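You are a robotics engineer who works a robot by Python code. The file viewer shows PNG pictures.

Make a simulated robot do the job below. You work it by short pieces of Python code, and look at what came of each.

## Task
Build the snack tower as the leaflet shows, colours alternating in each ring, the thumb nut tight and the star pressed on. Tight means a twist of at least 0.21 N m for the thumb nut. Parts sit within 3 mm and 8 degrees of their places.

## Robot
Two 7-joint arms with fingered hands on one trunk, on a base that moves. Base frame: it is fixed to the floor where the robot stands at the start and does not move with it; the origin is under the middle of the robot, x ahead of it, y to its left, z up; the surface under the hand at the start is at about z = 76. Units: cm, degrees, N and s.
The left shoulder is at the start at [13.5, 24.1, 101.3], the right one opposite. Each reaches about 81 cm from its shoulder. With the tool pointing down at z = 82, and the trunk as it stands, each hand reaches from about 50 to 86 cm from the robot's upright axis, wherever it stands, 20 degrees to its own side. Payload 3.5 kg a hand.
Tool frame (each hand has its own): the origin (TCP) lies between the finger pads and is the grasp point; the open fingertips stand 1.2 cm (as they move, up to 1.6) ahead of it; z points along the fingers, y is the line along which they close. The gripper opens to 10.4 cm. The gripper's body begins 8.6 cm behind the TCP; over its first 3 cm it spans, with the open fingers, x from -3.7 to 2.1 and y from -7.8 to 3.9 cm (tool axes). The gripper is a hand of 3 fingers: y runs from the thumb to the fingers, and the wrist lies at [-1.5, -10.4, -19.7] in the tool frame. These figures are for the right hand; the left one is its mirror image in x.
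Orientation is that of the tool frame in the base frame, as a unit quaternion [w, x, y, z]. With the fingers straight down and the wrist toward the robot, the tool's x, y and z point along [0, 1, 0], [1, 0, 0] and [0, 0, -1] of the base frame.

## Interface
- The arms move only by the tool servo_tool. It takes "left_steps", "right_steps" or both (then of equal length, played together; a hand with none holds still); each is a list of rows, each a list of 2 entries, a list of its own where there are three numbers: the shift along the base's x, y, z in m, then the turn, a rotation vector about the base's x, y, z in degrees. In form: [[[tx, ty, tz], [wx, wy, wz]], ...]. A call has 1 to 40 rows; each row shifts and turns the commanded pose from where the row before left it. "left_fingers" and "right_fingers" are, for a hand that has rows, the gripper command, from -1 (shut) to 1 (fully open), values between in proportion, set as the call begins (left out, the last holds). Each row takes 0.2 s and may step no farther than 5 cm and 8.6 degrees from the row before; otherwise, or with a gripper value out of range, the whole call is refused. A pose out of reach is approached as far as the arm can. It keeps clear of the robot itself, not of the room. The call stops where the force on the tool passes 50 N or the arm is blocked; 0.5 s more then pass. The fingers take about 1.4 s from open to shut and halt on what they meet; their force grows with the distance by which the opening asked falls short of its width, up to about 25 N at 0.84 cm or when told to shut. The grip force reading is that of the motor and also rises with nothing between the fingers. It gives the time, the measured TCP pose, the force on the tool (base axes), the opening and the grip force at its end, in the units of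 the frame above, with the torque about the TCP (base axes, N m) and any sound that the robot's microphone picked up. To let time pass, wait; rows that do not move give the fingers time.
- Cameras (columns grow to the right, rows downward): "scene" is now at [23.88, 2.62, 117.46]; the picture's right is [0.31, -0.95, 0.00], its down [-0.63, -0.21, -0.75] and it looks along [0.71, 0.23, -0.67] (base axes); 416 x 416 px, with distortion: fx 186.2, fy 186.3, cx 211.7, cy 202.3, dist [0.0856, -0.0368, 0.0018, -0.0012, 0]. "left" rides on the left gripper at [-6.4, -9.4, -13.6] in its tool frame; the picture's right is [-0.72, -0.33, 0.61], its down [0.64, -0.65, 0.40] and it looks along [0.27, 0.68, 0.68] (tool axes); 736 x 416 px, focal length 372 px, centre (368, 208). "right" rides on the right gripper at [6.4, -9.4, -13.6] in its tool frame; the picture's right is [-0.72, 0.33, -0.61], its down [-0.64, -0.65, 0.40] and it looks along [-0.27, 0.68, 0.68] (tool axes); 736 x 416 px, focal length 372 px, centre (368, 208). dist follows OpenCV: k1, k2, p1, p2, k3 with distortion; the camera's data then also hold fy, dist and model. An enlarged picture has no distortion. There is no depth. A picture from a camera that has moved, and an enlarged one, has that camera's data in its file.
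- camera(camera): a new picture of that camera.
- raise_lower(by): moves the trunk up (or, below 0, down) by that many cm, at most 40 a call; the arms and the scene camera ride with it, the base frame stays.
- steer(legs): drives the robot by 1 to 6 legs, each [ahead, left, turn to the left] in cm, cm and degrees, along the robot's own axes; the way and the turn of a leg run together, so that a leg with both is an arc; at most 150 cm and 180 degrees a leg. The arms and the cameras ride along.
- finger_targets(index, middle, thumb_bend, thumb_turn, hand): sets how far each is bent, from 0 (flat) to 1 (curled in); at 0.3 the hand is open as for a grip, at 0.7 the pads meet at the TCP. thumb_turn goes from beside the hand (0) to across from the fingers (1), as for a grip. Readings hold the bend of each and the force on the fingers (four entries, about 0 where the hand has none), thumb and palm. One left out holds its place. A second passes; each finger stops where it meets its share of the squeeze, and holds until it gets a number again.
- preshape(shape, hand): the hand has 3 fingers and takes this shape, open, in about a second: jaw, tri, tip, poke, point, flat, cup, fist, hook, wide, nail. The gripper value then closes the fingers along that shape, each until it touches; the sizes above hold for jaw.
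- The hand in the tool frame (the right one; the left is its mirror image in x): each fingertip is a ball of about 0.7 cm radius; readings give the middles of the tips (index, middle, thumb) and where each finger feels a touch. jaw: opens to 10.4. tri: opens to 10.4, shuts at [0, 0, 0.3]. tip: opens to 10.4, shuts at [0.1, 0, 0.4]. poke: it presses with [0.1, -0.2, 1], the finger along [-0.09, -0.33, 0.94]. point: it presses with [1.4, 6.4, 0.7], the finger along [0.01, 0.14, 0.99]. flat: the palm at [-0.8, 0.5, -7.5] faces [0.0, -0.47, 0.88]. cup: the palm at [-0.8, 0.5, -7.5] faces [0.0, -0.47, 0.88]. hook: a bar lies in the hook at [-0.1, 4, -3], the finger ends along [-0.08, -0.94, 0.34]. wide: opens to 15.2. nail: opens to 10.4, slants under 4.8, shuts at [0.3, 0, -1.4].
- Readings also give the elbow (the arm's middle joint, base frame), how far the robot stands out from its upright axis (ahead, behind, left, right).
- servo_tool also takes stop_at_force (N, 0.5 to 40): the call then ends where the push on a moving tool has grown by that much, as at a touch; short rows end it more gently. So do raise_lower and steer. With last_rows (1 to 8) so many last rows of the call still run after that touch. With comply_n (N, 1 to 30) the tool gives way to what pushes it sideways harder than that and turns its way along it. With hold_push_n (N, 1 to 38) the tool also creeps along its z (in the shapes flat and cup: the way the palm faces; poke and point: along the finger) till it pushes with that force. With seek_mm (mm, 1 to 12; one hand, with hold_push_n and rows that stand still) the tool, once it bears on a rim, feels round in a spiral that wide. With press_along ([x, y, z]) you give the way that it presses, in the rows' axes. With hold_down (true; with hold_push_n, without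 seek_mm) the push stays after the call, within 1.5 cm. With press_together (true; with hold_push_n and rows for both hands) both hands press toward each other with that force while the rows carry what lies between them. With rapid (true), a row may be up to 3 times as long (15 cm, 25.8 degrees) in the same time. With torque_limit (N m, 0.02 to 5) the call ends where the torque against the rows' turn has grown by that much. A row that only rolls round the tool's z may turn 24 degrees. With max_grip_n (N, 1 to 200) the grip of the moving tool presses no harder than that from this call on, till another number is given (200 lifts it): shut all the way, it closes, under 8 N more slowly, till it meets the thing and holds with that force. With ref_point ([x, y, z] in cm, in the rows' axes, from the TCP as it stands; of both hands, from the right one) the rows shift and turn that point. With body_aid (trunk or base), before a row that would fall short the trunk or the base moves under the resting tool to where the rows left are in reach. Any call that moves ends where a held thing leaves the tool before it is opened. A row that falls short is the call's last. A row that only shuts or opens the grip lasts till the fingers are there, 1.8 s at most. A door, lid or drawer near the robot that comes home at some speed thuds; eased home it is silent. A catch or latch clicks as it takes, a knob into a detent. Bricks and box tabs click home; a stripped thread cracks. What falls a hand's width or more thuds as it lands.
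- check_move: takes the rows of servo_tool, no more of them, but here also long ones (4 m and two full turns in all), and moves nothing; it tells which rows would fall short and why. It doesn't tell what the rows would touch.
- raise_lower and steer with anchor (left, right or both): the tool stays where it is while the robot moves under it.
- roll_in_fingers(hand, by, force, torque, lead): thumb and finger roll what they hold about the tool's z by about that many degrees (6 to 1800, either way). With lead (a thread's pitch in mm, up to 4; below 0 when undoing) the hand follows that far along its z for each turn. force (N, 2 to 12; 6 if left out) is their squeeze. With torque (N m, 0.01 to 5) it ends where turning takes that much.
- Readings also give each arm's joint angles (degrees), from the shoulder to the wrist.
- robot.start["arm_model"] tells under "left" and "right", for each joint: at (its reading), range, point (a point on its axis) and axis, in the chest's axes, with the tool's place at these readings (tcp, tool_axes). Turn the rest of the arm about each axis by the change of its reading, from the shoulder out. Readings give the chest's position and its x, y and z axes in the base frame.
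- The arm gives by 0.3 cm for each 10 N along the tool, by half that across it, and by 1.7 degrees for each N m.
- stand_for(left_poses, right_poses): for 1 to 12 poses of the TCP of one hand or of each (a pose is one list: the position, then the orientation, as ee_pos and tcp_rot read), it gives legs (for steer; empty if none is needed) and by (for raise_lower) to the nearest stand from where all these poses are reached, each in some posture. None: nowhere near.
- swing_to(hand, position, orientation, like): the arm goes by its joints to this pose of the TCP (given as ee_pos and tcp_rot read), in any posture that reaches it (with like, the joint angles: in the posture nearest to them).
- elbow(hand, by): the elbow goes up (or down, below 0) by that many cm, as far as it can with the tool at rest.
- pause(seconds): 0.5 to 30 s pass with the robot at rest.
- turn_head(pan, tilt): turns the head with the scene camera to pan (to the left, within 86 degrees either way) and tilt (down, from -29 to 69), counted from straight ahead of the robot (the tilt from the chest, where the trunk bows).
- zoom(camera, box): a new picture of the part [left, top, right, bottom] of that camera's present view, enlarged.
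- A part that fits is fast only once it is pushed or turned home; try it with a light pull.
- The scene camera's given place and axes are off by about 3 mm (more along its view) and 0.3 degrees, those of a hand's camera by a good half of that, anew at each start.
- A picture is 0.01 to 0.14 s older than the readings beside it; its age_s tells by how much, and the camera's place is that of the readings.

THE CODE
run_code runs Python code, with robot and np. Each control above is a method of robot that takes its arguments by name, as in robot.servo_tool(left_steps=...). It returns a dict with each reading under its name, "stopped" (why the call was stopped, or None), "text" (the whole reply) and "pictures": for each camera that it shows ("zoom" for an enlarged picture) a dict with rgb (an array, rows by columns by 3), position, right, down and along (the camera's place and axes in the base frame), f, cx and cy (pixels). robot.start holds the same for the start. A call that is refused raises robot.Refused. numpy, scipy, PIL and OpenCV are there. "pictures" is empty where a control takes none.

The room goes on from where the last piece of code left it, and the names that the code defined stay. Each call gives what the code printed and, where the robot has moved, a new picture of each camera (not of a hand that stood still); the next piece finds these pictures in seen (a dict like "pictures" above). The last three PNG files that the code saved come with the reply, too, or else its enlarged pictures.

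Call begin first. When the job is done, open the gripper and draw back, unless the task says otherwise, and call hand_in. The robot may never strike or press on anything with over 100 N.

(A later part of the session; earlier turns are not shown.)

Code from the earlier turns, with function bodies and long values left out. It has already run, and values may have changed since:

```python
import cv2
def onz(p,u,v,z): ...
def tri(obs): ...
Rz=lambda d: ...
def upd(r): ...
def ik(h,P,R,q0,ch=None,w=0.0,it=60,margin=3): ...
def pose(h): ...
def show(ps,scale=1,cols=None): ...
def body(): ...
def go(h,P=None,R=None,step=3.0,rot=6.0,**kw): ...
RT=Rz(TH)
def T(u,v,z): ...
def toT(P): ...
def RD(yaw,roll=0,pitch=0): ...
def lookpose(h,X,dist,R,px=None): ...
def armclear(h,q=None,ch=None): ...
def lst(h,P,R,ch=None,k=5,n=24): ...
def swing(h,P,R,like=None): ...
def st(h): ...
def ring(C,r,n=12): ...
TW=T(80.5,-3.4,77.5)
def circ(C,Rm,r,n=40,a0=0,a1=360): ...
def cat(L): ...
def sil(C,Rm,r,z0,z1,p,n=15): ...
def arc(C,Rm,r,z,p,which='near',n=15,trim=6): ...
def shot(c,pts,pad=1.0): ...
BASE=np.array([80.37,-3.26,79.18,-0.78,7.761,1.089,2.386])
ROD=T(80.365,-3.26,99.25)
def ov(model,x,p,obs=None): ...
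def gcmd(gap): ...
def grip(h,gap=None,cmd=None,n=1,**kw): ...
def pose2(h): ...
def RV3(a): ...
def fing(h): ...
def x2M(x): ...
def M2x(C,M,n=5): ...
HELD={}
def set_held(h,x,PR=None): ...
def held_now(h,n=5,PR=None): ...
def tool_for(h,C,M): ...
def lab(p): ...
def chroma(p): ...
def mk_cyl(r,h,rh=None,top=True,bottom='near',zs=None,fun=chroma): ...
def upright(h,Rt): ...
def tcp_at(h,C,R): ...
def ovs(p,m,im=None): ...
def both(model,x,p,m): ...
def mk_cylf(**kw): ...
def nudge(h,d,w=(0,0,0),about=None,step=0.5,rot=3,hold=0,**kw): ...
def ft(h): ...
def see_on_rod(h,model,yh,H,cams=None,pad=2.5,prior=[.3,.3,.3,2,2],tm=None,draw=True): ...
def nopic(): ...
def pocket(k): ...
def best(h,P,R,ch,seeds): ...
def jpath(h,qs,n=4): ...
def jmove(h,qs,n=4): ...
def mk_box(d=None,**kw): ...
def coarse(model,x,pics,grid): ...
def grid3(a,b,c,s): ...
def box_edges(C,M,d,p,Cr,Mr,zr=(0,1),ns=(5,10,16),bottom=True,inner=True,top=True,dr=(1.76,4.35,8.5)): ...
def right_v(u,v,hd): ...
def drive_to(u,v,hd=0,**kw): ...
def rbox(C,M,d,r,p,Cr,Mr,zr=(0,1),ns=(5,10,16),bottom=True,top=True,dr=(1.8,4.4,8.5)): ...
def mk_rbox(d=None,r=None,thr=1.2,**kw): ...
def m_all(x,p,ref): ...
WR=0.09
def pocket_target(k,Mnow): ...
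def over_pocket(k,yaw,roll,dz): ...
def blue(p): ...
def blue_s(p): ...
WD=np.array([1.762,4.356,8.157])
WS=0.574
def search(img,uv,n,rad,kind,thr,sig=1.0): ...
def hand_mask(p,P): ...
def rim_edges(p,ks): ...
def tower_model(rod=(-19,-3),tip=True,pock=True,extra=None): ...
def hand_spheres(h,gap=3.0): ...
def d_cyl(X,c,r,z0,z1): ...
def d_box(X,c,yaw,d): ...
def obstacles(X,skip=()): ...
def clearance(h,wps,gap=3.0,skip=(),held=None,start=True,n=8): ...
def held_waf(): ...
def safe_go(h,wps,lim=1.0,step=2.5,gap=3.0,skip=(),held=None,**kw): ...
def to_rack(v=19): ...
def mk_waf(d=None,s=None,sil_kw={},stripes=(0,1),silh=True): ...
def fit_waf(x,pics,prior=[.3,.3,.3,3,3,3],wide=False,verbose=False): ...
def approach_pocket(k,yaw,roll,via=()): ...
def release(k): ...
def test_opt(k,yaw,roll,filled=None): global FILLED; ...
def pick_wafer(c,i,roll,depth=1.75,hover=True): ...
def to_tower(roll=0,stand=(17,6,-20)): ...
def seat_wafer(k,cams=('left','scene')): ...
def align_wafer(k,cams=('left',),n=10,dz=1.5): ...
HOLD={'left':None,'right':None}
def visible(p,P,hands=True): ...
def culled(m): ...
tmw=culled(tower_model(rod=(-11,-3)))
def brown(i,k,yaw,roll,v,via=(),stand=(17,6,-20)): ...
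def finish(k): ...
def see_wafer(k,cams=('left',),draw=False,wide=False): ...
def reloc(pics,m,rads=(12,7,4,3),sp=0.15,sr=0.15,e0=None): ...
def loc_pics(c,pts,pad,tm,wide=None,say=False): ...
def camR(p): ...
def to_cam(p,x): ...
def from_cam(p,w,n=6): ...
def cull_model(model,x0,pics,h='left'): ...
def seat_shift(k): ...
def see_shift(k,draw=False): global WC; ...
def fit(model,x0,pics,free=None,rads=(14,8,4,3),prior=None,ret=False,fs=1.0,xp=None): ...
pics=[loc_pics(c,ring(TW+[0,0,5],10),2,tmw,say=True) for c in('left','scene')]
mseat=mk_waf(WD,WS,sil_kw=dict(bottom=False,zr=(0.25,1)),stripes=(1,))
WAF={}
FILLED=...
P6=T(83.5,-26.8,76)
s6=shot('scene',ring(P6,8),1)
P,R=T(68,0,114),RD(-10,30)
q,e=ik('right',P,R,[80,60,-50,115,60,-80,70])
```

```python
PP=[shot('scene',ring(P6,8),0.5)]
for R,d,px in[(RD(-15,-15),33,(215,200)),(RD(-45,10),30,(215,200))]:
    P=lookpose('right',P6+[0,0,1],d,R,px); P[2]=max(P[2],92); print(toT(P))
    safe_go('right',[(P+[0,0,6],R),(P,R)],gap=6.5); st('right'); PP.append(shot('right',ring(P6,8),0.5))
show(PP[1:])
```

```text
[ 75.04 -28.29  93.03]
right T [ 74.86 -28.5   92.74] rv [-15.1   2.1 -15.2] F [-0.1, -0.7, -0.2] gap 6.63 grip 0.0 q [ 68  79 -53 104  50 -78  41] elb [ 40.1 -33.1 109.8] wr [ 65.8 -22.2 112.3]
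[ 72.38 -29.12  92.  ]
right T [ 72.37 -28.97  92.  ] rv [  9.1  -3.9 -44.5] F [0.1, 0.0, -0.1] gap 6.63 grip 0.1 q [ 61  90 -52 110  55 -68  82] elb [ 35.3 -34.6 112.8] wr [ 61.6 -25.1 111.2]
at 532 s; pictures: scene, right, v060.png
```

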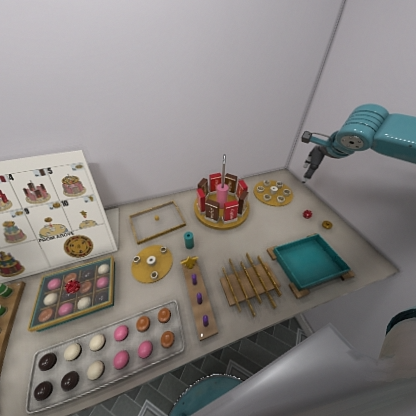

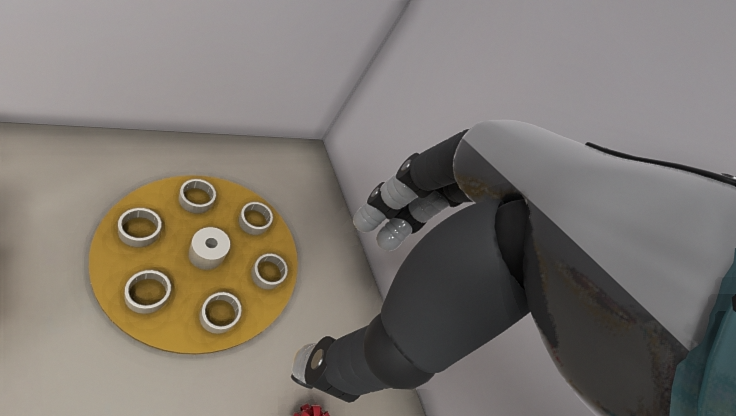

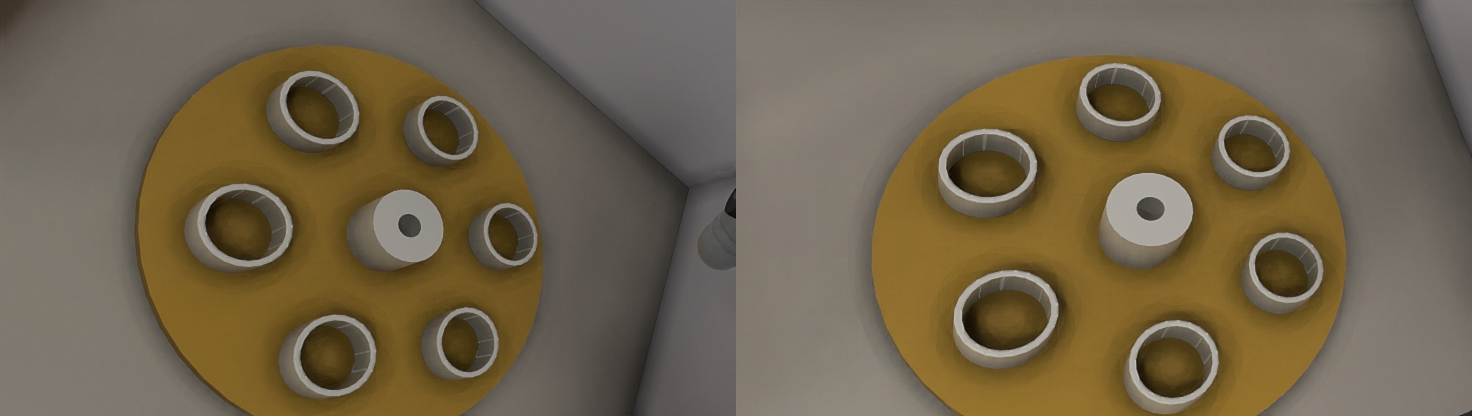

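```python
X,e=tri([(PP[1],409,225),(PP[2],414,208)]);hub=toT(X);print(hub,e)
cups=[toT(onz(PP[2],u-736,v,77.5)) for u,v in[(1120,92),(1253,144),(1286,266),(1173,359),(1007,311),(988,164)]]
c=np.array(cups)-hub; print(np.hypot(c[:,0],c[:,1]),np.degrees(np.arctan2(c[:,1],c[:,0])))
def mk_plate(n,D=None,parts='rchH'):
    """D: plate r, thickness, ring r, cup r out, cup r in, cup top, hub r, hub top, hole r"""
    def m(x,p,ref):
        d=x[6:15] if D is None else D; C,M=x2M(x[:6]); L=[]
        if 'r' in parts:
            L.append((*arc(C,M,d[0],d[1],p,'far',30,4),chroma,'edge',2)); L.append((*arc(C,M,d[0],0,p,'near',30,4),chroma,'edge',2))
        if 'c' in parts:
            cs=[C+M@(Rz(360/n*k)@[d[2],0,d[5]]) for k in range(n)]
            L.append((*cat([circ(c,M,d[3],14) for c in cs]),blue,'pos',2)); L.append((*cat([circ(c,M,d[4],14) for c in cs]),blue,'neg',2))
        if 'h' in parts: L.append((*circ(C+M@[0,0,d[7]],M,d[6],20),blue,'pos',2)); L.append((*circ(C+M@[0,0,d[7]],M,d[8],10),blue,'neg',2))
        if 'H' in parts: L.append((*sil(C,M,d[6],d[1]+0.2,d[7]-0.1,p,5),chroma,'edge',2))
        return L
    return m
mpl=mk_plate(6)
yaw=np.degrees(np.angle(np.mean(np.exp(6j*np.arctan2(c[:,1],c[:,0])))))/6
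x=np.r_[hub[0],hub[1],76,0,0,yaw,8,0.3,np.hypot(c[:,0],c[:,1]).mean(),1.4,1.2,1.5,1.4,hub[2]-76,0.45]
x,info=fit(mpl,x,PP[1:],free=[0,1,5,6,8,9,10,11,12,13],rads=(10,6,4)); print(x,info)
x,info,ob=fit(mpl,x,PP[1:],free=[0,1,2,5,6,7,8,9,10,11,12,13,14],rads=(3,2),ret=True); print(np.round(x,3).tolist(),info)
show([ov(mpl,x,p,o) for p,o in zip(PP[1:],ob)])
```

```text
[ 81.7  -26.64  78.09] [0.04369649782302563, 0.04369649782301367]
[5.12 5.08 5.22 5.29 5.29 5.18] [   0.85  -60.25 -121.35  179.37  121.18   61.82]
code24:3: RuntimeWarning: invalid value encountered in arccos
  c=Rm.T@(p['position']-C); d=np.hypot(c[0],c[1]); return np.degrees(np.arctan2(c[1],c[0])),np.degrees(np.arccos(min(r/d,1))),c[2]
[ 81.63 -26.61  76.     0.     0.     0.13   7.76   0.3    5.22   1.4    1.19   1.39   1.4    2.21   0.45] {'n': 442, 'inl': 379, 'med': 0.79}
[81.606, -26.627, 76.218, 0.0, 0.0, 0.22, 7.803, -0.017, 5.217, 1.399, 1.189, 1.164, 1.403, 1.983, 0.444] {'n': 310, 'inl': 284, 'med': 0.23}
at 532 s; pictures: v061.png
```

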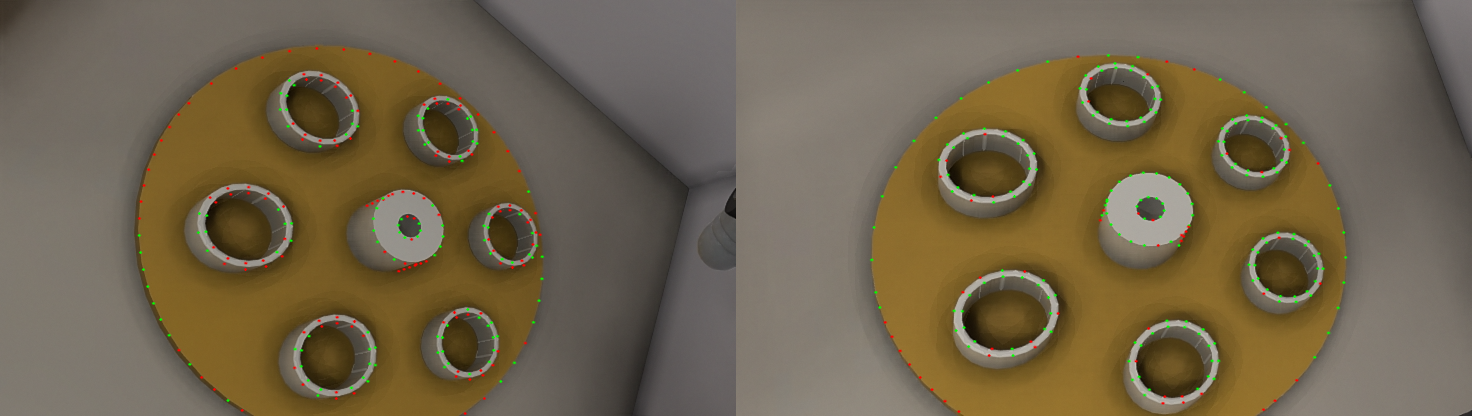

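```python
def per_view(model,pics,np_=6):
    idx={id(p):i for i,p in enumerate(pics)}; n=len(pics)
    def m(x,p,ref):
        i=idx[id(p)]; return model(np.r_[x[np_*i:np_*i+np_],x[np_*n:]],p,np.r_[ref[np_*i:np_*i+np_],ref[np_*n:]])
    return m
D6=np.array([7.76,0.3,5.175,1.39,1.18,1.45,1.39,2.27,0.445])
xs=[]
for p in PP:
    y,info=fit(mk_plate(6,D6,'ch'),[81.63,-26.62,76,0,0,0.2],[p],rads=(8,5,3),prior=[.5,.5,.5,1,1,2]); xs.append(y); print(y,info)
mv=per_view(mpl,PP)
x,info=fit(mv,np.r_[np.concatenate(xs),D6],PP,free=[i for i in range(27) if i not in(20,23)],rads=(5,3,2),prior=[.3,.3,.3,.2,.2,1]*3+[.2]*9)
print(x[:18].reshape(3,6),np.round(x[18:],3).tolist(),info)
show([ov(mv,x,p) for p in PP[1:]])
```

```text
[ 81.58 -26.4   76.27  -0.09  -0.08   0.2 ] {'n': 195, 'inl': 195, 'med': 0.21}
[ 81.57 -26.5   76.19   0.09  -0.22   0.2 ] {'n': 194, 'inl': 194, 'med': 0.07}
[ 81.5  -26.58  76.15  -0.08  -0.12   0.23] {'n': 192, 'inl': 192, 'med': 0.08}
[[ 81.57 -26.39  76.28  -0.11  -0.11   0.2 ]
 [ 81.57 -26.5   76.2    0.08  -0.19   0.19]
 [ 81.5  -26.58  76.15  -0.09  -0.09   0.22]] [7.745, 0.275, 5.175, 1.391, 1.178, 1.45, 1.392, 2.264, 0.444] {'n': 704, 'inl': 704, 'med': 0.1}
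at 532 s; pictures: v062.png
```

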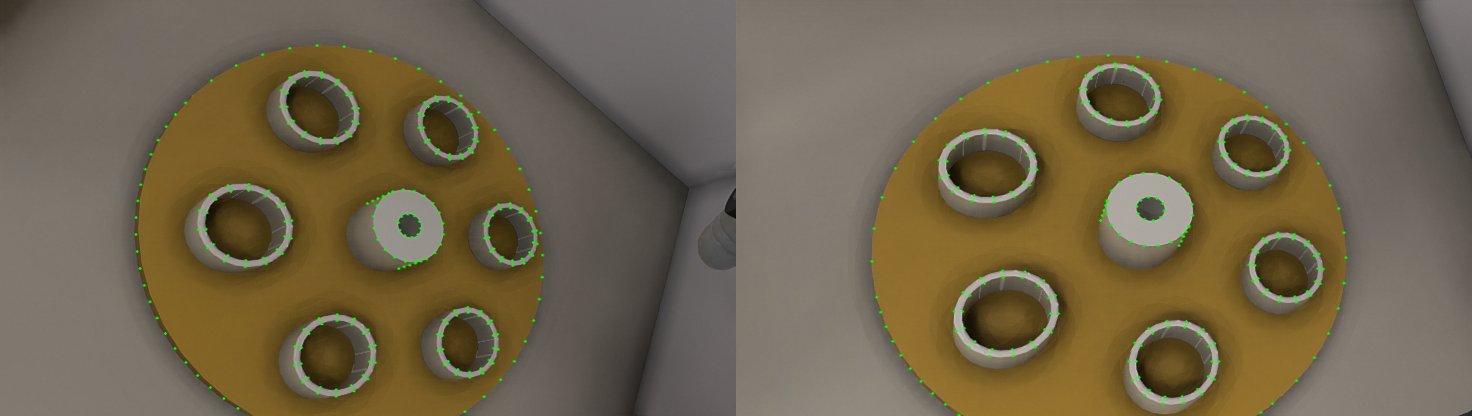

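```python
D6=x[18:].copy(); mp6=mk_plate(6,D6); X6=np.array([81.53,-26.55,76.1,0,0,0.2])
for roll in(24,27,30,33,36):
    R=RD(-30,roll); P=T(80.37,-3.26,86.7+2.0); S=hand_spheres('right',3.6); Xs=(S[:,:3]@R.T+P)@RT
    d=obstacles(Xs)['rod']-S[:,3]; up=S[:,2]<-4
    tips=np.array([[0.6,2,0.38],[-1.1,2,0.38],[0,-2,0.33]])@R.T
    print(roll,'rod vs upper hand',d[up].min().round(1),S[up][d[up].argmin()],'tip dz',tips[:,2],'lateral',(toT(tips.T).T@Rz(-30))[:,1])
```

```text
24 rod vs upper hand 1.2 [ 0.6   0.93 -9.7   1.93] tip dz [-0.1  -0.79 -0.3 ] lateral [ 0.7  -0.85  0.13]
27 rod vs upper hand 1.6 [ 0.6   0.93 -9.7   1.93] tip dz [-0.07 -0.84 -0.29] lateral [ 0.71 -0.81  0.15]
30 rod vs upper hand 2.1 [ 0.6   0.93 -9.7   1.93] tip dz [-0.03 -0.88 -0.29] lateral [ 0.71 -0.76  0.17]
33 rod vs upper hand 2.5 [ 0.72  3.5  -4.3   1.05] tip dz [ 0.01 -0.92 -0.28] lateral [ 0.71 -0.72  0.18]
36 rod vs upper hand 2.6 [ 0.72  3.5  -4.3   1.05] tip dz [ 0.05 -0.95 -0.27] lateral [ 0.71 -0.67  0.19]
at 532 s; pictures: none, as the robot has not moved
```

```python
Rg=RD(-30,27); grip('right',4.2)
Pg=T(X6[0],X6[1],76.35+1.7)
safe_go('right',[(Pg+[0,0,10],Rg),(Pg+[0,0,4],Rg)],gap=4.2); st('right')
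z=shot('right',ring(T(*X6[:3]),8),0.3)
y,info=fit(mp6,X6,[z],rads=(10,5,3),prior=[.3,.3,.3,.3,.3,1]); print(y,info)
assert info['inl']>80
Pg=T(y[0],y[1],76.35+1.7)
r=go('right',Pg+[0,0,0.7],Rg,step=0.6,stop_at_force=2.5)
r=nudge('right',[0,0,-1.1],step=0.1,stop_at_force=2); ft('right')
z=shot('right',ring(T(*X6[:3]),8),0.3)
y,info=fit(mp6,y,[z],rads=(10,5,3),prior=[.3,.3,.3,.3,.3,1]); print(y,info,toT(pose2('right')[0]))
show([ov(mp6,y,z),shot('scene',ring(T(*X6[:3]),4),0.3)])
```

```text
right T [ 81.45 -26.73  82.14] rv [ 26.7  -7.1 -29.5] F [0.7, 0.5, 0.6] gap 4.22 grip 0.0 q [ 56  76 -61  82  69 -31  58] elb [ 40.4 -32.5 106.9] wr [ 67.2 -30.5  99. ]
[ 81.61 -26.54  76.22  -0.04  -0.11   0.14] {'n': 154, 'inl': 154, 'med': 0.09}
STOPPED: stopped in row 9 (right hand): the force on the tool changed by as much as was asked; the commanded pose now lies on the row's line, as far along as the tool got
right [ 81.65 -26.7   78.22] F [0.11 0.08 0.8 ] T [-0.06  0.01  0.02] gap 4.16 [0.0, 1.3, 0.1, 0.0, 0.1, 0.1]
[ 81.52 -26.76  76.19   0.03  -0.03  -0.8 ] {'n': 158, 'inl': 156, 'med': 0.1} [ 81.65 -26.63  78.2 ]
at 540 s; pictures: scene, right, v063.png
```

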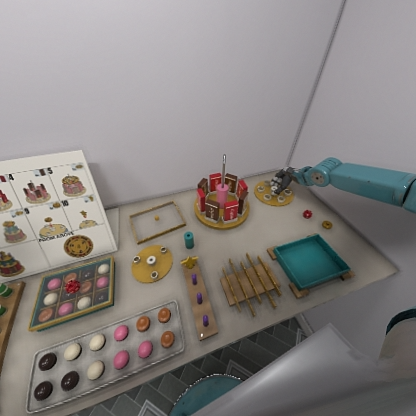

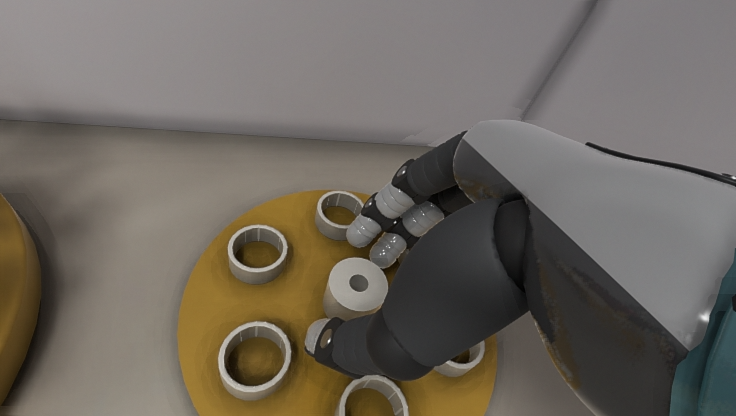

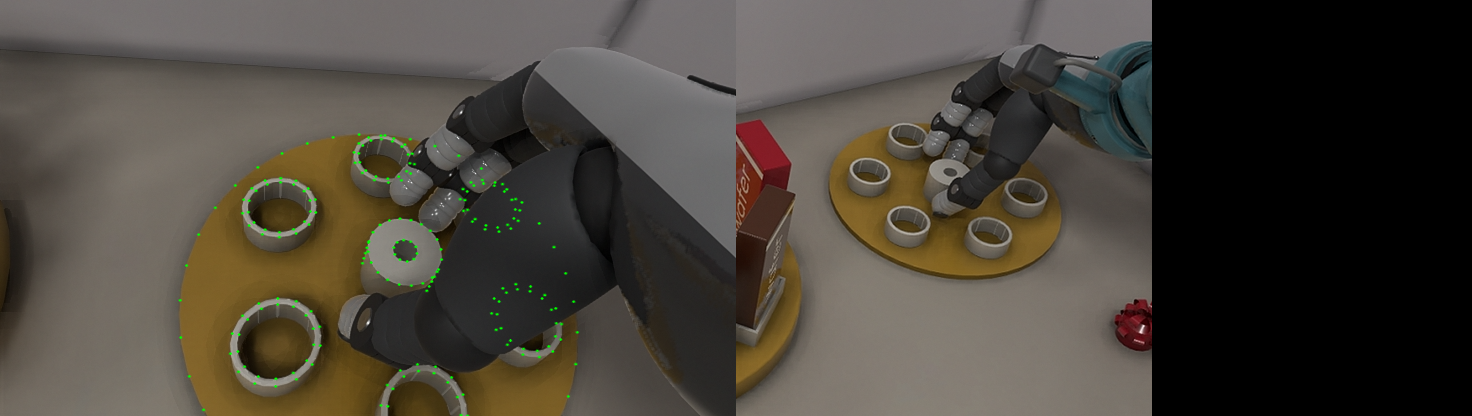

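```python
grip('right',3.6)
z=shot('right',ring(T(*y[:3]),8),0.3); y,info=fit(mp6,y,[z],rads=(8,5,3),prior=[.3,.3,.3,.3,.3,1]); P=toT(pose2('right')[0]); print(y,P)
nudge('right',[y[0]-P[0],y[1]-P[1],0.05],hold=1)
r=nudge('right',[0,0,-0.5],step=0.06,stop_at_force=1.8); ft('right')
nudge('right',[0,0,0.06],hold=1)
grip('right',cmd=-1,max_grip_n=12,n=2); fing('right')
PR=pose2('right'); z=shot('right',ring(T(*y[:3]),8),0.3); y,info=fit(mp6,y,[z],rads=(8,5,3),prior=[.3,.3,.3,2,2,2]); print(y,info,toT(PR[0])); set_held('right',y,PR)
nudge('right',[0,0,2],step=0.4,hold=3); fing('right')
PR=pose2('right'); yh=held_now('right',6,PR); z=shot('right',ring(T(*yh[:3]),8),0.3); y,info=fit(mp6,yh,[z],rads=(16,10,5,3),prior=[.3,.3,.3,3,3,3]); print(yh,y,info)
show([ov(mp6,y,z),shot('scene',ring(T(*y[:3]),5),0.3)])
```

```text
[ 81.69 -26.84  76.18  -0.    -0.02  -2.07] [ 81.51 -26.52  78.16]
STOPPED: stopped in row 5 (right hand): the force on the tool changed by as much as was asked; the commanded pose now lies on the row's line, as far along as the tool got
right [ 81.87 -26.92  78.07] F [-0.4  -0.65  1.5 ] T [-0.02 -0.05  0.  ] gap 3.6 [0.0, 0.9, 0.0, 0.0, 0.0, 0.0]
right gap 2.11 grip 8.3 ff [3.0, 3.2, 0.0, 0.1, 6.1, 0.0] tips [[0.6, 1.45, 0.42], [-1.14, 1.65, 0.46], [0.01, -2.06, 0.34]] F [0.5, 0.4, 1.1]
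[ 81.54 -26.89  76.14  -0.02  -0.13  -3.42] {'n': 152, 'inl': 149, 'med': 0.08} [ 81.78 -26.83  78.11]
right gap 2.09 grip 11.7 ff [4.9, 5.3, 0.0, 0.0, 10.2, 0.0] tips [[0.61, 1.34, 0.31], [-1.14, 1.65, 0.46], [0.11, -1.89, 0.22]] F [-0.3, 0.2, -0.7]
[ 81.49 -26.91  78.09   0.01  -0.08  -3.42] [ 81.51 -26.92  78.13   5.26  -0.44 -11.67] {'n': 138, 'inl': 138, 'med': 0.1}
at 546 s; pictures: scene, right, v064.png
```

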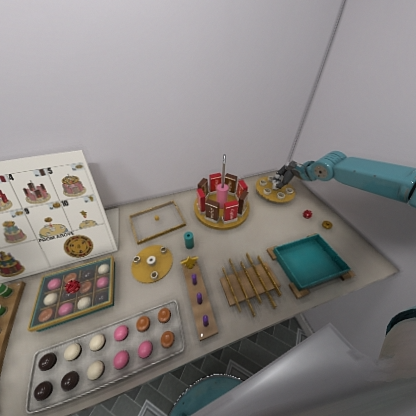

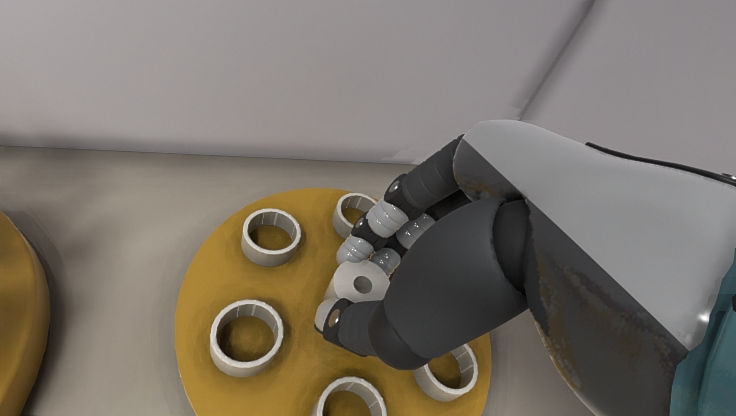

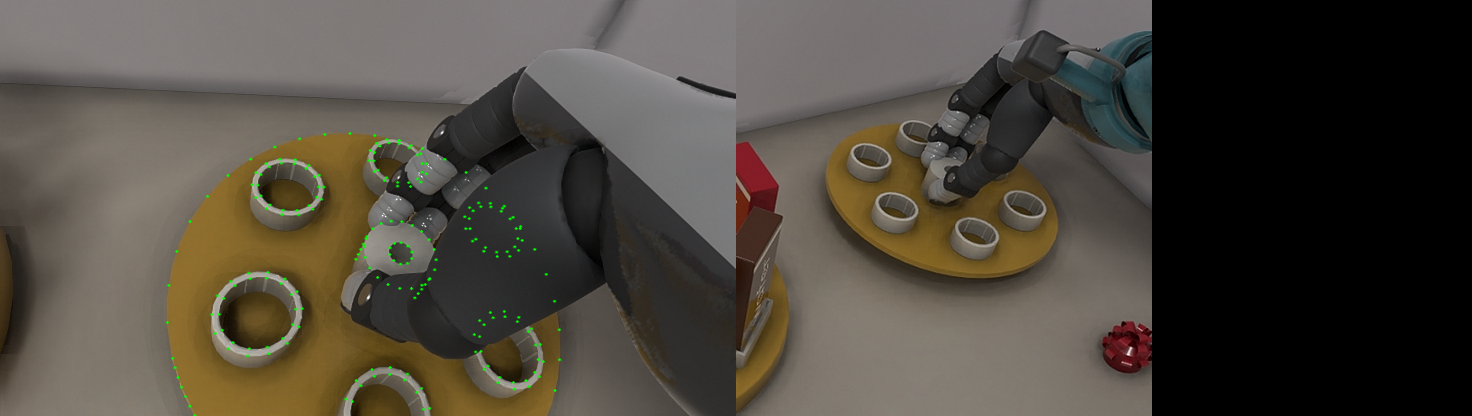

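```python
def fit_held(h,model,n=6,r=8,H=2,rads=(10,5,3),prior=[.3,.3,.3,3,3,3],pad=0.3):
    PR=pose2(h); yh=held_now(h,n,PR); C=T(*yh[:3]); z=shot(h,np.vstack([ring(C,r),C+[0,0,H]]),pad)
    y,info=fit(model,yh,[z],rads=rads,prior=prior[:n]); print('held',y,'change',y-yh,info); set_held(h,y,PR); return y,z
set_held('right',y,PR)
for k in range(3):
    upd(robot.pause(seconds=3)); y,z=fit_held('right',mp6); fing('right')
nopic()
```

```text
held [ 81.53 -26.94  78.06   4.64  -1.99 -11.22] change [ 0.02 -0.03 -0.05 -0.62 -1.55  0.45] {'n': 148, 'inl': 145, 'med': 0.09}
right gap 1.88 grip 11.9 ff [4.7, 5.3, 0.0, 0.0, 10.2, 0.0] tips [[0.58, 1.27, 0.29], [-1.14, 1.65, 0.46], [-0.04, -1.95, 0.26]] F [-0.3, -0.2, -1.2]
held [ 81.54 -26.95  78.07   4.92  -1.54 -11.97] change [ 0.   -0.01  0.01  0.28  0.46 -0.75] {'n': 150, 'inl': 149, 'med': 0.09}
right gap 1.86 grip 12.2 ff [3.8, 5.9, 0.0, 0.1, 10.2, 0.1] tips [[0.58, 1.27, 0.29], [-1.14, 1.65, 0.46], [-0.04, -1.95, 0.26]] F [-0.4, -0.4, 0.4]
held [ 81.54 -26.97  78.06   4.17  -0.83 -10.73] change [ 0.   -0.01 -0.01 -0.75  0.7   1.23] {'n': 150, 'inl': 146, 'med': 0.1}
right gap 1.8 grip 12.2 ff [3.2, 6.7, 0.0, 0.1, 10.1, 0.1] tips [[0.73, 1.24, 0.41], [-1.14, 1.65, 0.46], [-0.04, -1.95, 0.26]] F [0.0, -0.7, 0.1]
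at 555 s; pictures: scene, v065.png
```

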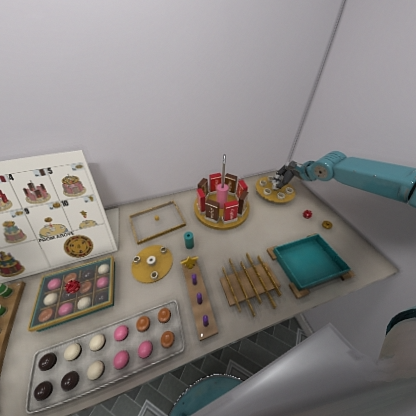

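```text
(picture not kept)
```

```python
for k in range(3):
    upd(robot.pause(seconds=6)); y,z=fit_held('right',mp6); fing('right')
P,R=pose('right')
a=shot('right',[P],2.5); b=shot('scene',[P],1.5); c=shot('left',[P],1.5)
show([a,cv2.resize(b['rgb'][108:308,108:308],None,fx=2.08,fy=2.08,interpolation=cv2.INTER_CUBIC)])
```

```text
held [ 81.49 -26.98  78.08   4.35  -0.91 -12.25] change [-0.04 -0.02  0.02  0.18 -0.08 -1.52] {'n': 149, 'inl': 146, 'med': 0.09}
right gap 1.92 grip 12.0 ff [3.2, 6.7, 0.1, 0.1, 10.1, 0.1] tips [[0.59, 1.2, 0.35], [-1.11, 1.54, 0.36], [-0.04, -1.95, 0.26]] F [0.4, -0.2, -0.9]
held [ 81.49 -26.98  78.07   4.36  -0.91 -12.25] change [-0.    0.   -0.    0.01 -0.    0.  ] {'n': 150, 'inl': 149, 'med': 0.09}
right gap 1.92 grip 12.0 ff [3.2, 6.7, 0.0, 0.1, 10.0, 0.1] tips [[0.59, 1.2, 0.35], [-1.11, 1.54, 0.36], [-0.04, -1.95, 0.26]] F [0.1, -0.4, -1.2]
held [ 81.49 -26.98  78.08   4.39  -0.89 -12.24] change [-0.    0.    0.    0.03  0.02  0.  ] {'n': 151, 'inl': 148, 'med': 0.1}
right gap 1.92 grip 11.7 ff [3.2, 6.7, 0.1, 0.0, 10.1, 0.1] tips [[0.59, 1.2, 0.35], [-1.11, 1.54, 0.36], [-0.04, -1.95, 0.26]] F [-0.4, -0.4, -0.8]
at 573 s; pictures: scene, v066.png
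```

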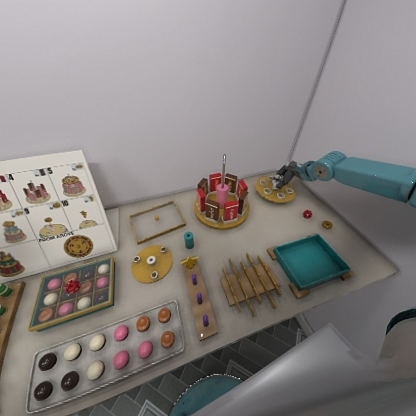

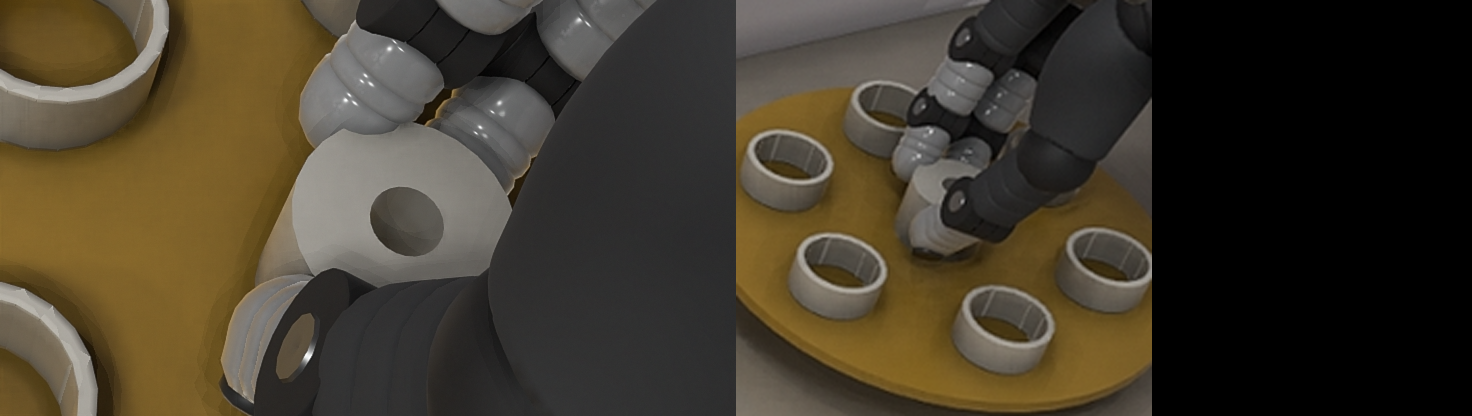

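```python
C,M=x2M(y); Mt=RT@Rz(BASE[3])
P,R=tool_for('right',C+[0,0,1],Mt); go('right',P,R,step=0.5,rot=2)
nudge('right',[0,1.5,1],step=1); nudge('right',[0,-1.5,-1],step=1,hold=3)
y0=held_now('right',6); y,z=fit_held('right',mp6); fing('right')
assert np.abs(y-y0)[:3].max()<0.15
def plate_spheres(h,r):
    c,m=HELD[h]; return np.array([np.r_[c+m@(Rz(a)@[rr,0,0.7]),0.8] for rr,n in((r-0.8,28),(r-2.4,20),(r-4,14),(r-5.5,8)) for a in np.linspace(0,360,n,endpoint=False)])
HOLD['right']=plate_spheres('right',7.75)
wps=[tool_for('right',T(81,-25,90),Mt),tool_for('right',T(80.5,-21,102.5),Mt),tool_for('right',ROD+[0,0,3],Mt)]
print(clearance('right',wps,2.8,held=HOLD['right']))
safe_go('right',wps,gap=2.8,held=HOLD['right'],step=1.2,lim=0.5); st('right'); fing('right')
y,z=fit_held('right',mp6)
P,R=tool_for('right',ROD+[0,0,0.8],Mt); go('right',P,R,step=0.5,stop_at_force=2.5)
def waf_static(p):
    L=[]
    for k,x in WAF.items():
        C,M=x2M(x); L.append((*rbox(C,M,WD,WR,p,C,M,zr=(0.25,1),ns=(3,6,8),bottom=False),lab,'edge',1.5))
    return [(np.vstack([l[0] for l in L]),np.vstack([l[1] for l in L]),lab,'edge',1.5)]
def culled2(m):
    def m2(p):
        L=[]
        for P,Tn,a,b,c in m(p):
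            v=visible(p,P+0.35*(p['position']-P)/np.linalg.norm(p['position']-P,axis=1)[:,None])
            if v.any(): L.append((P[v],Tn[v],a,b,c))
        return L
    return m2
tmp=culled2(tower_model(rod=(-12,-3),extra=waf_static))
def see_plate(h,model,r,cams,draw=False,tm=None,H=2.3):
    tm=tm or tmp; PR=pose2(h); yh=held_now(h,6,PR); C=T(*yh[:3])
    pics=[loc_pics(c,np.vstack([ring(C,r),C-[0,0,4],C+[0,0,H]]),0.3,tm,wide=np.vstack([ring(TW+[0,0,1.5],9.5),ring(TW+[0,0,9],9)]),say=draw) for c in cams]
    ys=[fit(model,yh,[p],rads=(8,5,3),prior=[.15,.15,.1,2,2,2])[0] for p in pics]
    y,info=fit(model,ys[0],pics,rads=(4,3,2),prior=[.2,.2,.2,2,2,2]); set_held(h,y,PR)
    print('plate off',y[:3]-toT(ROD),y[3:],info,'single',[a[:3]-y[:3] for a in ys])
    if draw: show([both(model,y,p,tm) for p in pics])
    return y
y=see_plate('right',mp6,7.8,('right','scene'),draw=True)
```

```text
held [ 81.5  -27.21  78.9    0.29   0.07  -1.22] change [ 0.02 -0.    0.    0.2  -0.09 -0.09] {'n': 153, 'inl': 149, 'med': 0.1}
right gap 1.92 grip 12.3 ff [3.1, 6.7, 0.0, 0.0, 10.2, 0.1] tips [[0.59, 1.2, 0.35], [-1.11, 1.54, 0.36], [-0.04, -1.95, 0.26]] F [0.2, 0.1, -0.1]
[('table', 2.8), ('rod', 2.9), ('wall', 4.5)]
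right T [ 80.59  -2.73 104.53] rv [ 21.9  -4.5 -18. ] F [0.6, 0.7, -1.2] gap 1.92 grip 12.0 q [ 88  56 -54 107  60 -84  75] elb [ 50.4 -26.5 109.9] wr [ 67.4  -7.8 122. ]
right gap 1.92 grip 12.0 ff [3.1, 6.6, 0.0, 0.0, 10.0, 0.0] tips [[0.59, 1.2, 0.35], [-1.11, 1.54, 0.36], [-0.04, -1.95, 0.26]] F [0.6, 0.7, -1.2]
held [ 80.28  -3.1  102.53   0.72  -0.07  -1.08] change [-0.    0.01 -0.01  0.57 -0.08 -0.32] {'n': 152, 'inl': 150, 'med': 0.1}
  right [ 0.07 -0.    0.07  0.01  0.06 -0.03] {'n': 23, 'inl': 20, 'med': 0.21}
  scene [0.05 0.04 0.03 0.06 0.03 0.05] {'n': 323, 'inl': 315, 'med': 0.14}
plate off [-0.08 -0.12  0.49] [ 0.16 -0.01 -1.03] {'n': 299, 'inl': 295, 'med': 0.22} single [array([-0.02,  0.01,  0.05]), array([-0.07,  0.02,  0.03])]
at 587 s; pictures: scene, right, v067.png
```

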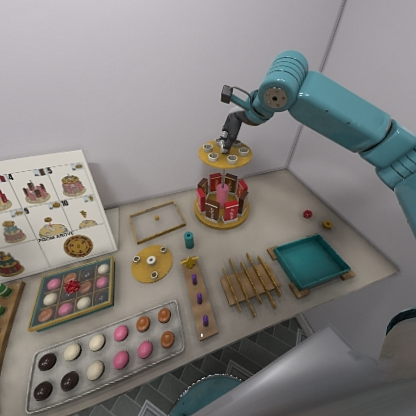

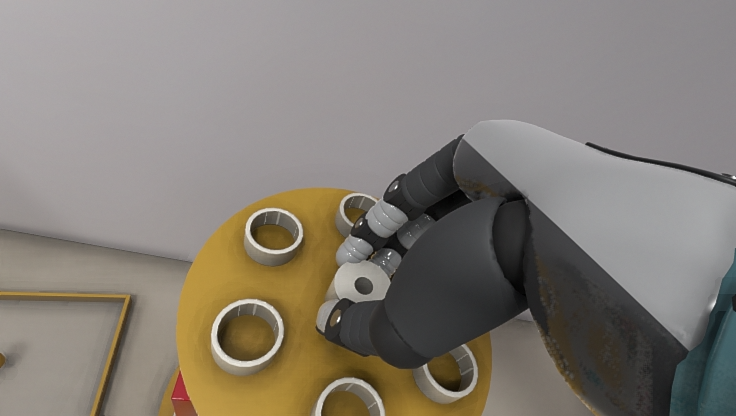

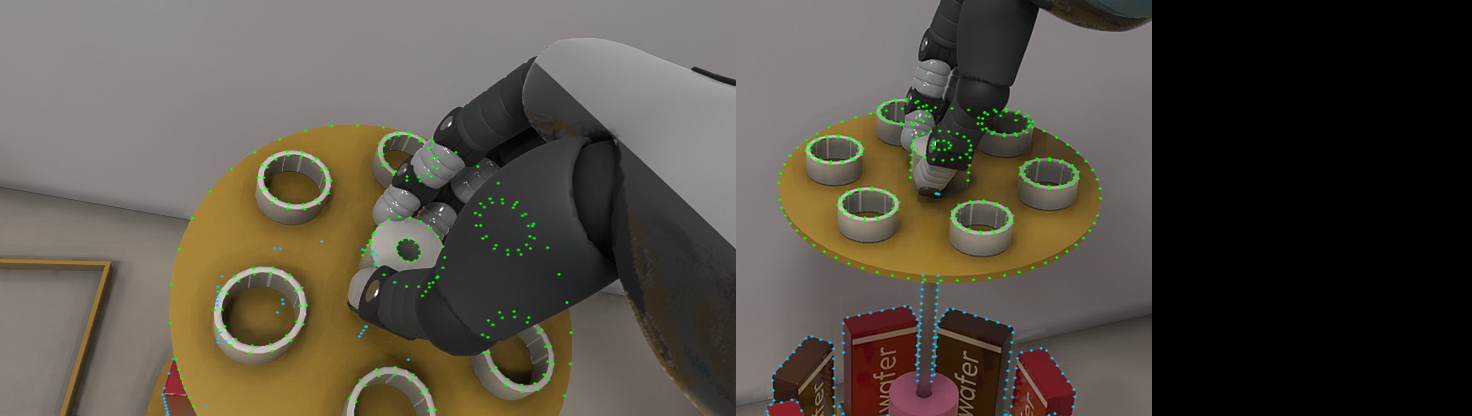

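```python
def centre_plate(h,model,r,cams,tol=0.045,n=6,tm=None):
    for i in range(n):
        y=see_plate(h,model,r,cams,tm=tm); d=toT(ROD)-y[:3]; assert np.abs(d[:2]).max()<0.6
        tilt=np.abs(y[3:5]).max()>0.8
        if np.hypot(d[0],d[1])<tol and not tilt: break
        nudge(h,[0.75*d[0],0.75*d[1],0],[-0.7*y[3],-0.7*y[4],0] if tilt else [0,0,0],about=T(*y[:3]),hold=2)
    return y
y=centre_plate('right',mp6,7.8,('scene','right'))
r=nudge('right',[0,0,-2.2],step=0.12,stop_at_force=2); ft('right'); fing('right')
y=see_plate('right',mp6,7.8,('scene','right'),draw=True)
```

```text
right [ 0.07  0.    0.08  0.01  0.04 -0.03] {'n': 22, 'inl': 21, 'med': 0.26}
plate off [-0.08 -0.12  0.49] [ 0.17  0.01 -1.04] {'n': 287, 'inl': 284, 'med': 0.22} single [array([-0.01, -0.  , -0.  ]), array([-0.01,  0.01,  0.03])]
  right [-0.03  0.   -0.02 -0.01 -0.02  0.02] {'n': 21, 'inl': 18, 'med': 0.11}
plate off [ 0.02 -0.06  0.53] [ 0.19 -0.15 -0.97] {'n': 259, 'inl': 256, 'med': 0.28} single [array([-0.08,  0.02,  0.03]), array([-0.05,  0.01,  0.11])]
  right [-0.03 -0.01 -0.02 -0.01 -0.03  0.01] {'n': 20, 'inl': 18, 'med': 0.1}
plate off [ 0.01 -0.04  0.59] [ 0.18 -0.08 -1.  ] {'n': 291, 'inl': 291, 'med': 0.22} single [array([-0.05,  0.02,  0.02]), array([-0.03,  0.01,  0.07])]
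right [80.63 -2.85 99.53] F [-0.27 -0.47  0.2 ] T [ 0.    0.   -0.01] gap 1.92 [3.0, 6.7, 0.0, 0.0, 10.0, 0.1]
right gap 1.92 grip 12.0 ff [3.0, 6.7, 0.0, 0.0, 10.0, 0.1] tips [[0.59, 1.2, 0.35], [-1.11, 1.54, 0.36], [-0.04, -1.95, 0.26]] F [-0.2, -0.5, 0.2]
  scene [0.04 0.1  0.02 0.11 0.03 0.04] {'n': 311, 'inl': 302, 'med': 0.16}
  right [0.02 0.   0.01 0.01 0.02 0.01] {'n': 28, 'inl': 27, 'med': 0.2}
plate off [-0.01  0.01 -1.67] [ 0.39 -0.06 -1.24] {'n': 305, 'inl': 303, 'med': 0.17} single [array([-0.01,  0.01,  0.01]), array([-0.  , -0.  , -0.02])]
at 592 s; pictures: scene, right, v068.png
```

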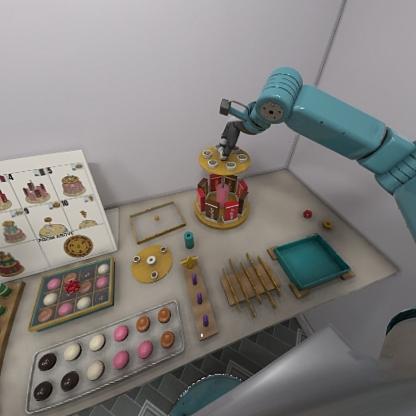

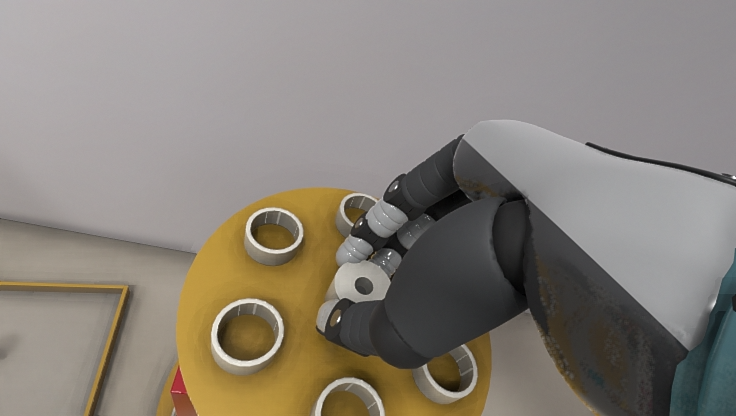

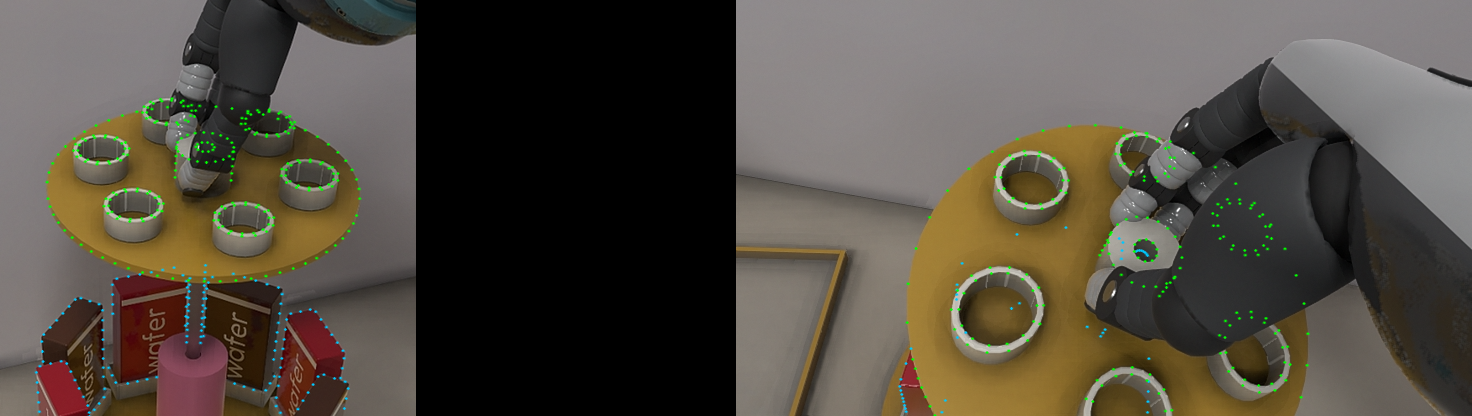

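```python
def pass_shoulder(h,centre,tries=5,down=1.9):
    for t in range(tries):
        r=nudge(h,[0,0,-down],step=0.1,stop_at_force=2.2); ft(h)
        if not r['stopped']: return True
        nudge(h,[0,0,0.25],hold=2); centre(); down=1.1
    return False
ok=pass_shoulder('right',lambda:centre_plate('right',mp6,7.8,('scene','right'),tol=0.035,n=3))
assert ok
r=nudge('right',[0,0,-3.5],step=0.3,stop_at_force=2.5); ft('right'); fing('right')
y=see_plate('right',mp6,7.8,('scene','right'))
a=shot('right',[ROD,ROD-[0,0,8]],3); b=shot('scene',[ROD,ROD-[0,0,8]],3); show([a,b])
```

```text
STOPPED: stopped in row 14 (right hand): the force on the tool changed by as much as was asked; the commanded pose now lies on the row's line, as far along as the tool got
right [80.56 -2.86 98.67] F [0.51 0.03 1.6 ] T [ 0.02 -0.01 -0.02] gap 1.97 [3.2, 7.3, 0.0, 0.0, 10.2, 0.0]
plate off [-0.06  0.03 -2.51] [ 0.43 -0.28 -1.6 ] {'n': 293, 'inl': 290, 'med': 0.13} single [array([-0.03,  0.01,  0.02]), array([-0.01,  0.  ,  0.  ])]
plate off [-0.05  0.03 -2.48] [ 0.47 -0.27 -1.65] {'n': 295, 'inl': 294, 'med': 0.13} single [array([-0.03,  0.02,  0.02]), array([-0.,  0., -0.])]
plate off [-0.03  0.02 -2.38] [ 0.56 -0.05 -1.71] {'n': 266, 'inl': 257, 'med': 0.47} single [array([ 0.08, -0.02, -0.03]), array([ 0.06, -0.02, -0.15])]
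right [80.57 -2.93 97.83] F [ 0.21  0.07 -0.4 ] T [ 0.02 -0.    0.01] gap 1.93 [3.0, 6.8, 0.0, 0.0, 10.3, 0.0]
right [80.6  -2.94 94.16] F [ 0.15 -1.03 -1.4 ] T [-0.    0.05  0.  ] gap 1.93 [3.1, 6.7, 0.0, 0.0, 9.9, 0.0]
right gap 1.93 grip 11.8 ff [3.1, 6.7, 0.0, 0.0, 9.9, 0.0] tips [[0.59, 1.2, 0.35], [-1.11, 1.54, 0.36], [-0.04, -1.95, 0.26]] F [0.3, -1.0, -1.4]
plate off [ 0.    0.03 -7.  ] [ 1.69  0.02 -3.6 ] {'n': 245, 'inl': 237, 'med': 0.41} single [array([ 0.06, -0.02, -0.02]), array([ 0.03, -0.01, -0.12])]
at 604 s; pictures: scene, right, v069.png
```

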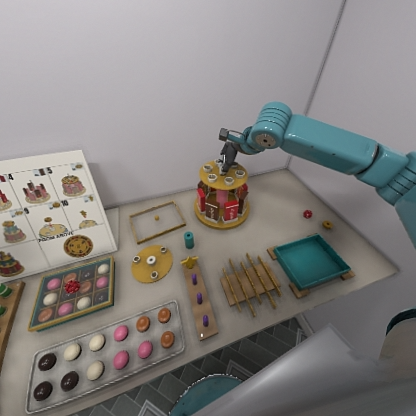

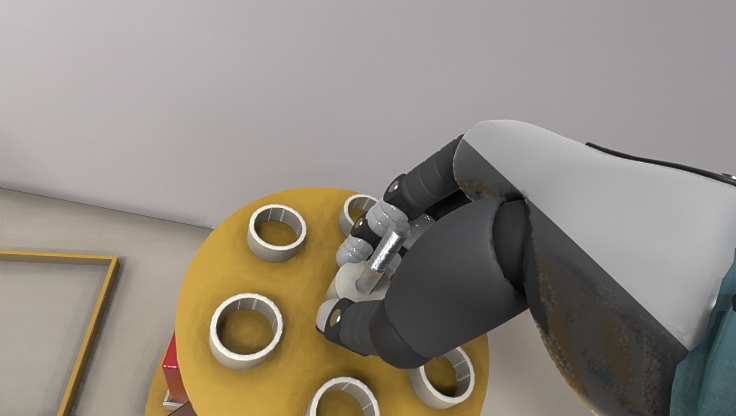

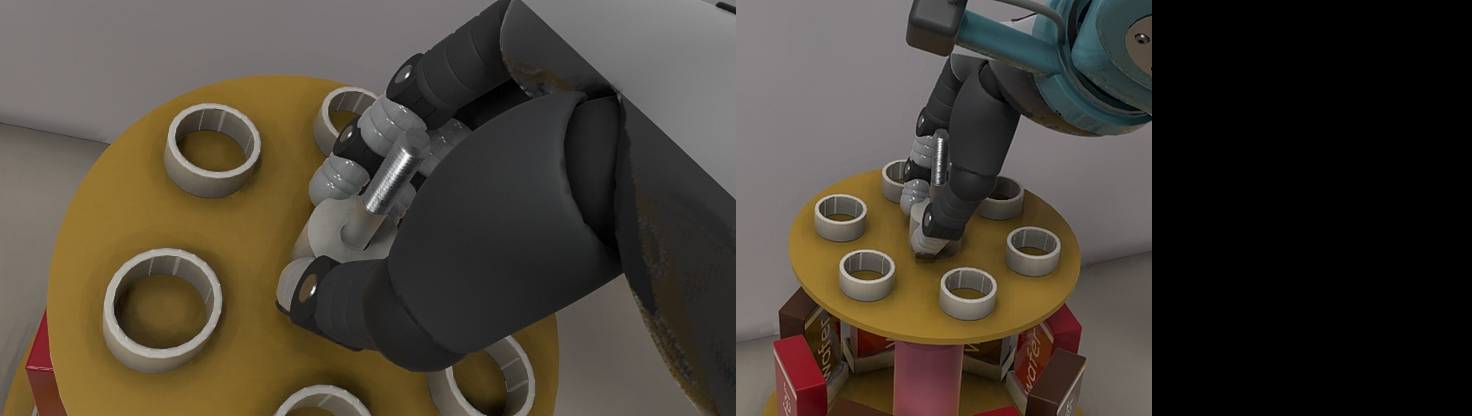

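```python
nudge('right',[0,-0.04,0],[0,0,2.8],about=T(*y[:3]),rot=1,hold=2); ft('right')
r=nudge('right',[0,0,-4.6],step=0.25,stop_at_force=2.5); ft('right')
if not r['stopped']: r=nudge('right',[0,0,-1.4],step=0.1,stop_at_force=2.5); ft('right')
fing('right')
y=see_plate('right',mp6,7.8,('scene','right')); print(y)
a=shot('right',[ROD,ROD-[0,0,10]],3); b=shot('scene',[ROD,ROD-[0,0,14]],4); show([a,b])
```

```text
right [80.57 -2.93 94.16] F [ 0.33  0.86 -0.9 ] T [0.01 0.03 0.01] gap 1.93 [3.1, 6.6, 0.1, 0.1, 10.0, 0.1]
right [80.61 -2.85 89.66] F [-1.17  1.69  0.  ] T [-0.01 -0.03 -0.02] gap 1.93 [2.9, 6.5, 0.1, 0.0, 11.1, 0.0]
STOPPED: stopped in row 12 (right hand): the force on the tool changed by as much as was asked; the commanded pose now lies on the row's line, as far along as the tool got
right [80.53 -2.75 88.71] F [-0.93  1.25  0.6 ] T [-0.02 -0.01 -0.03] gap 1.93 [3.2, 7.4, 0.1, 0.0, 10.7, 0.0]
right gap 1.93 grip 12.2 ff [3.2, 7.4, 0.1, 0.0, 10.7, 0.0] tips [[0.59, 1.2, 0.35], [-1.06, 1.44, 0.3], [-0.04, -1.95, 0.26]] F [-1.1, 1.1, 0.6]
plate off [  0.05  -0.06 -12.43] [ 0.23  0.03 -1.61] {'n': 299, 'inl': 298, 'med': 0.13} single [array([-0.05,  0.02,  0.04]), array([0., 0., 0.])]
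[80.41 -3.32 86.82  0.23  0.03 -1.61]
at 612 s; pictures: scene, right, v070.png
```

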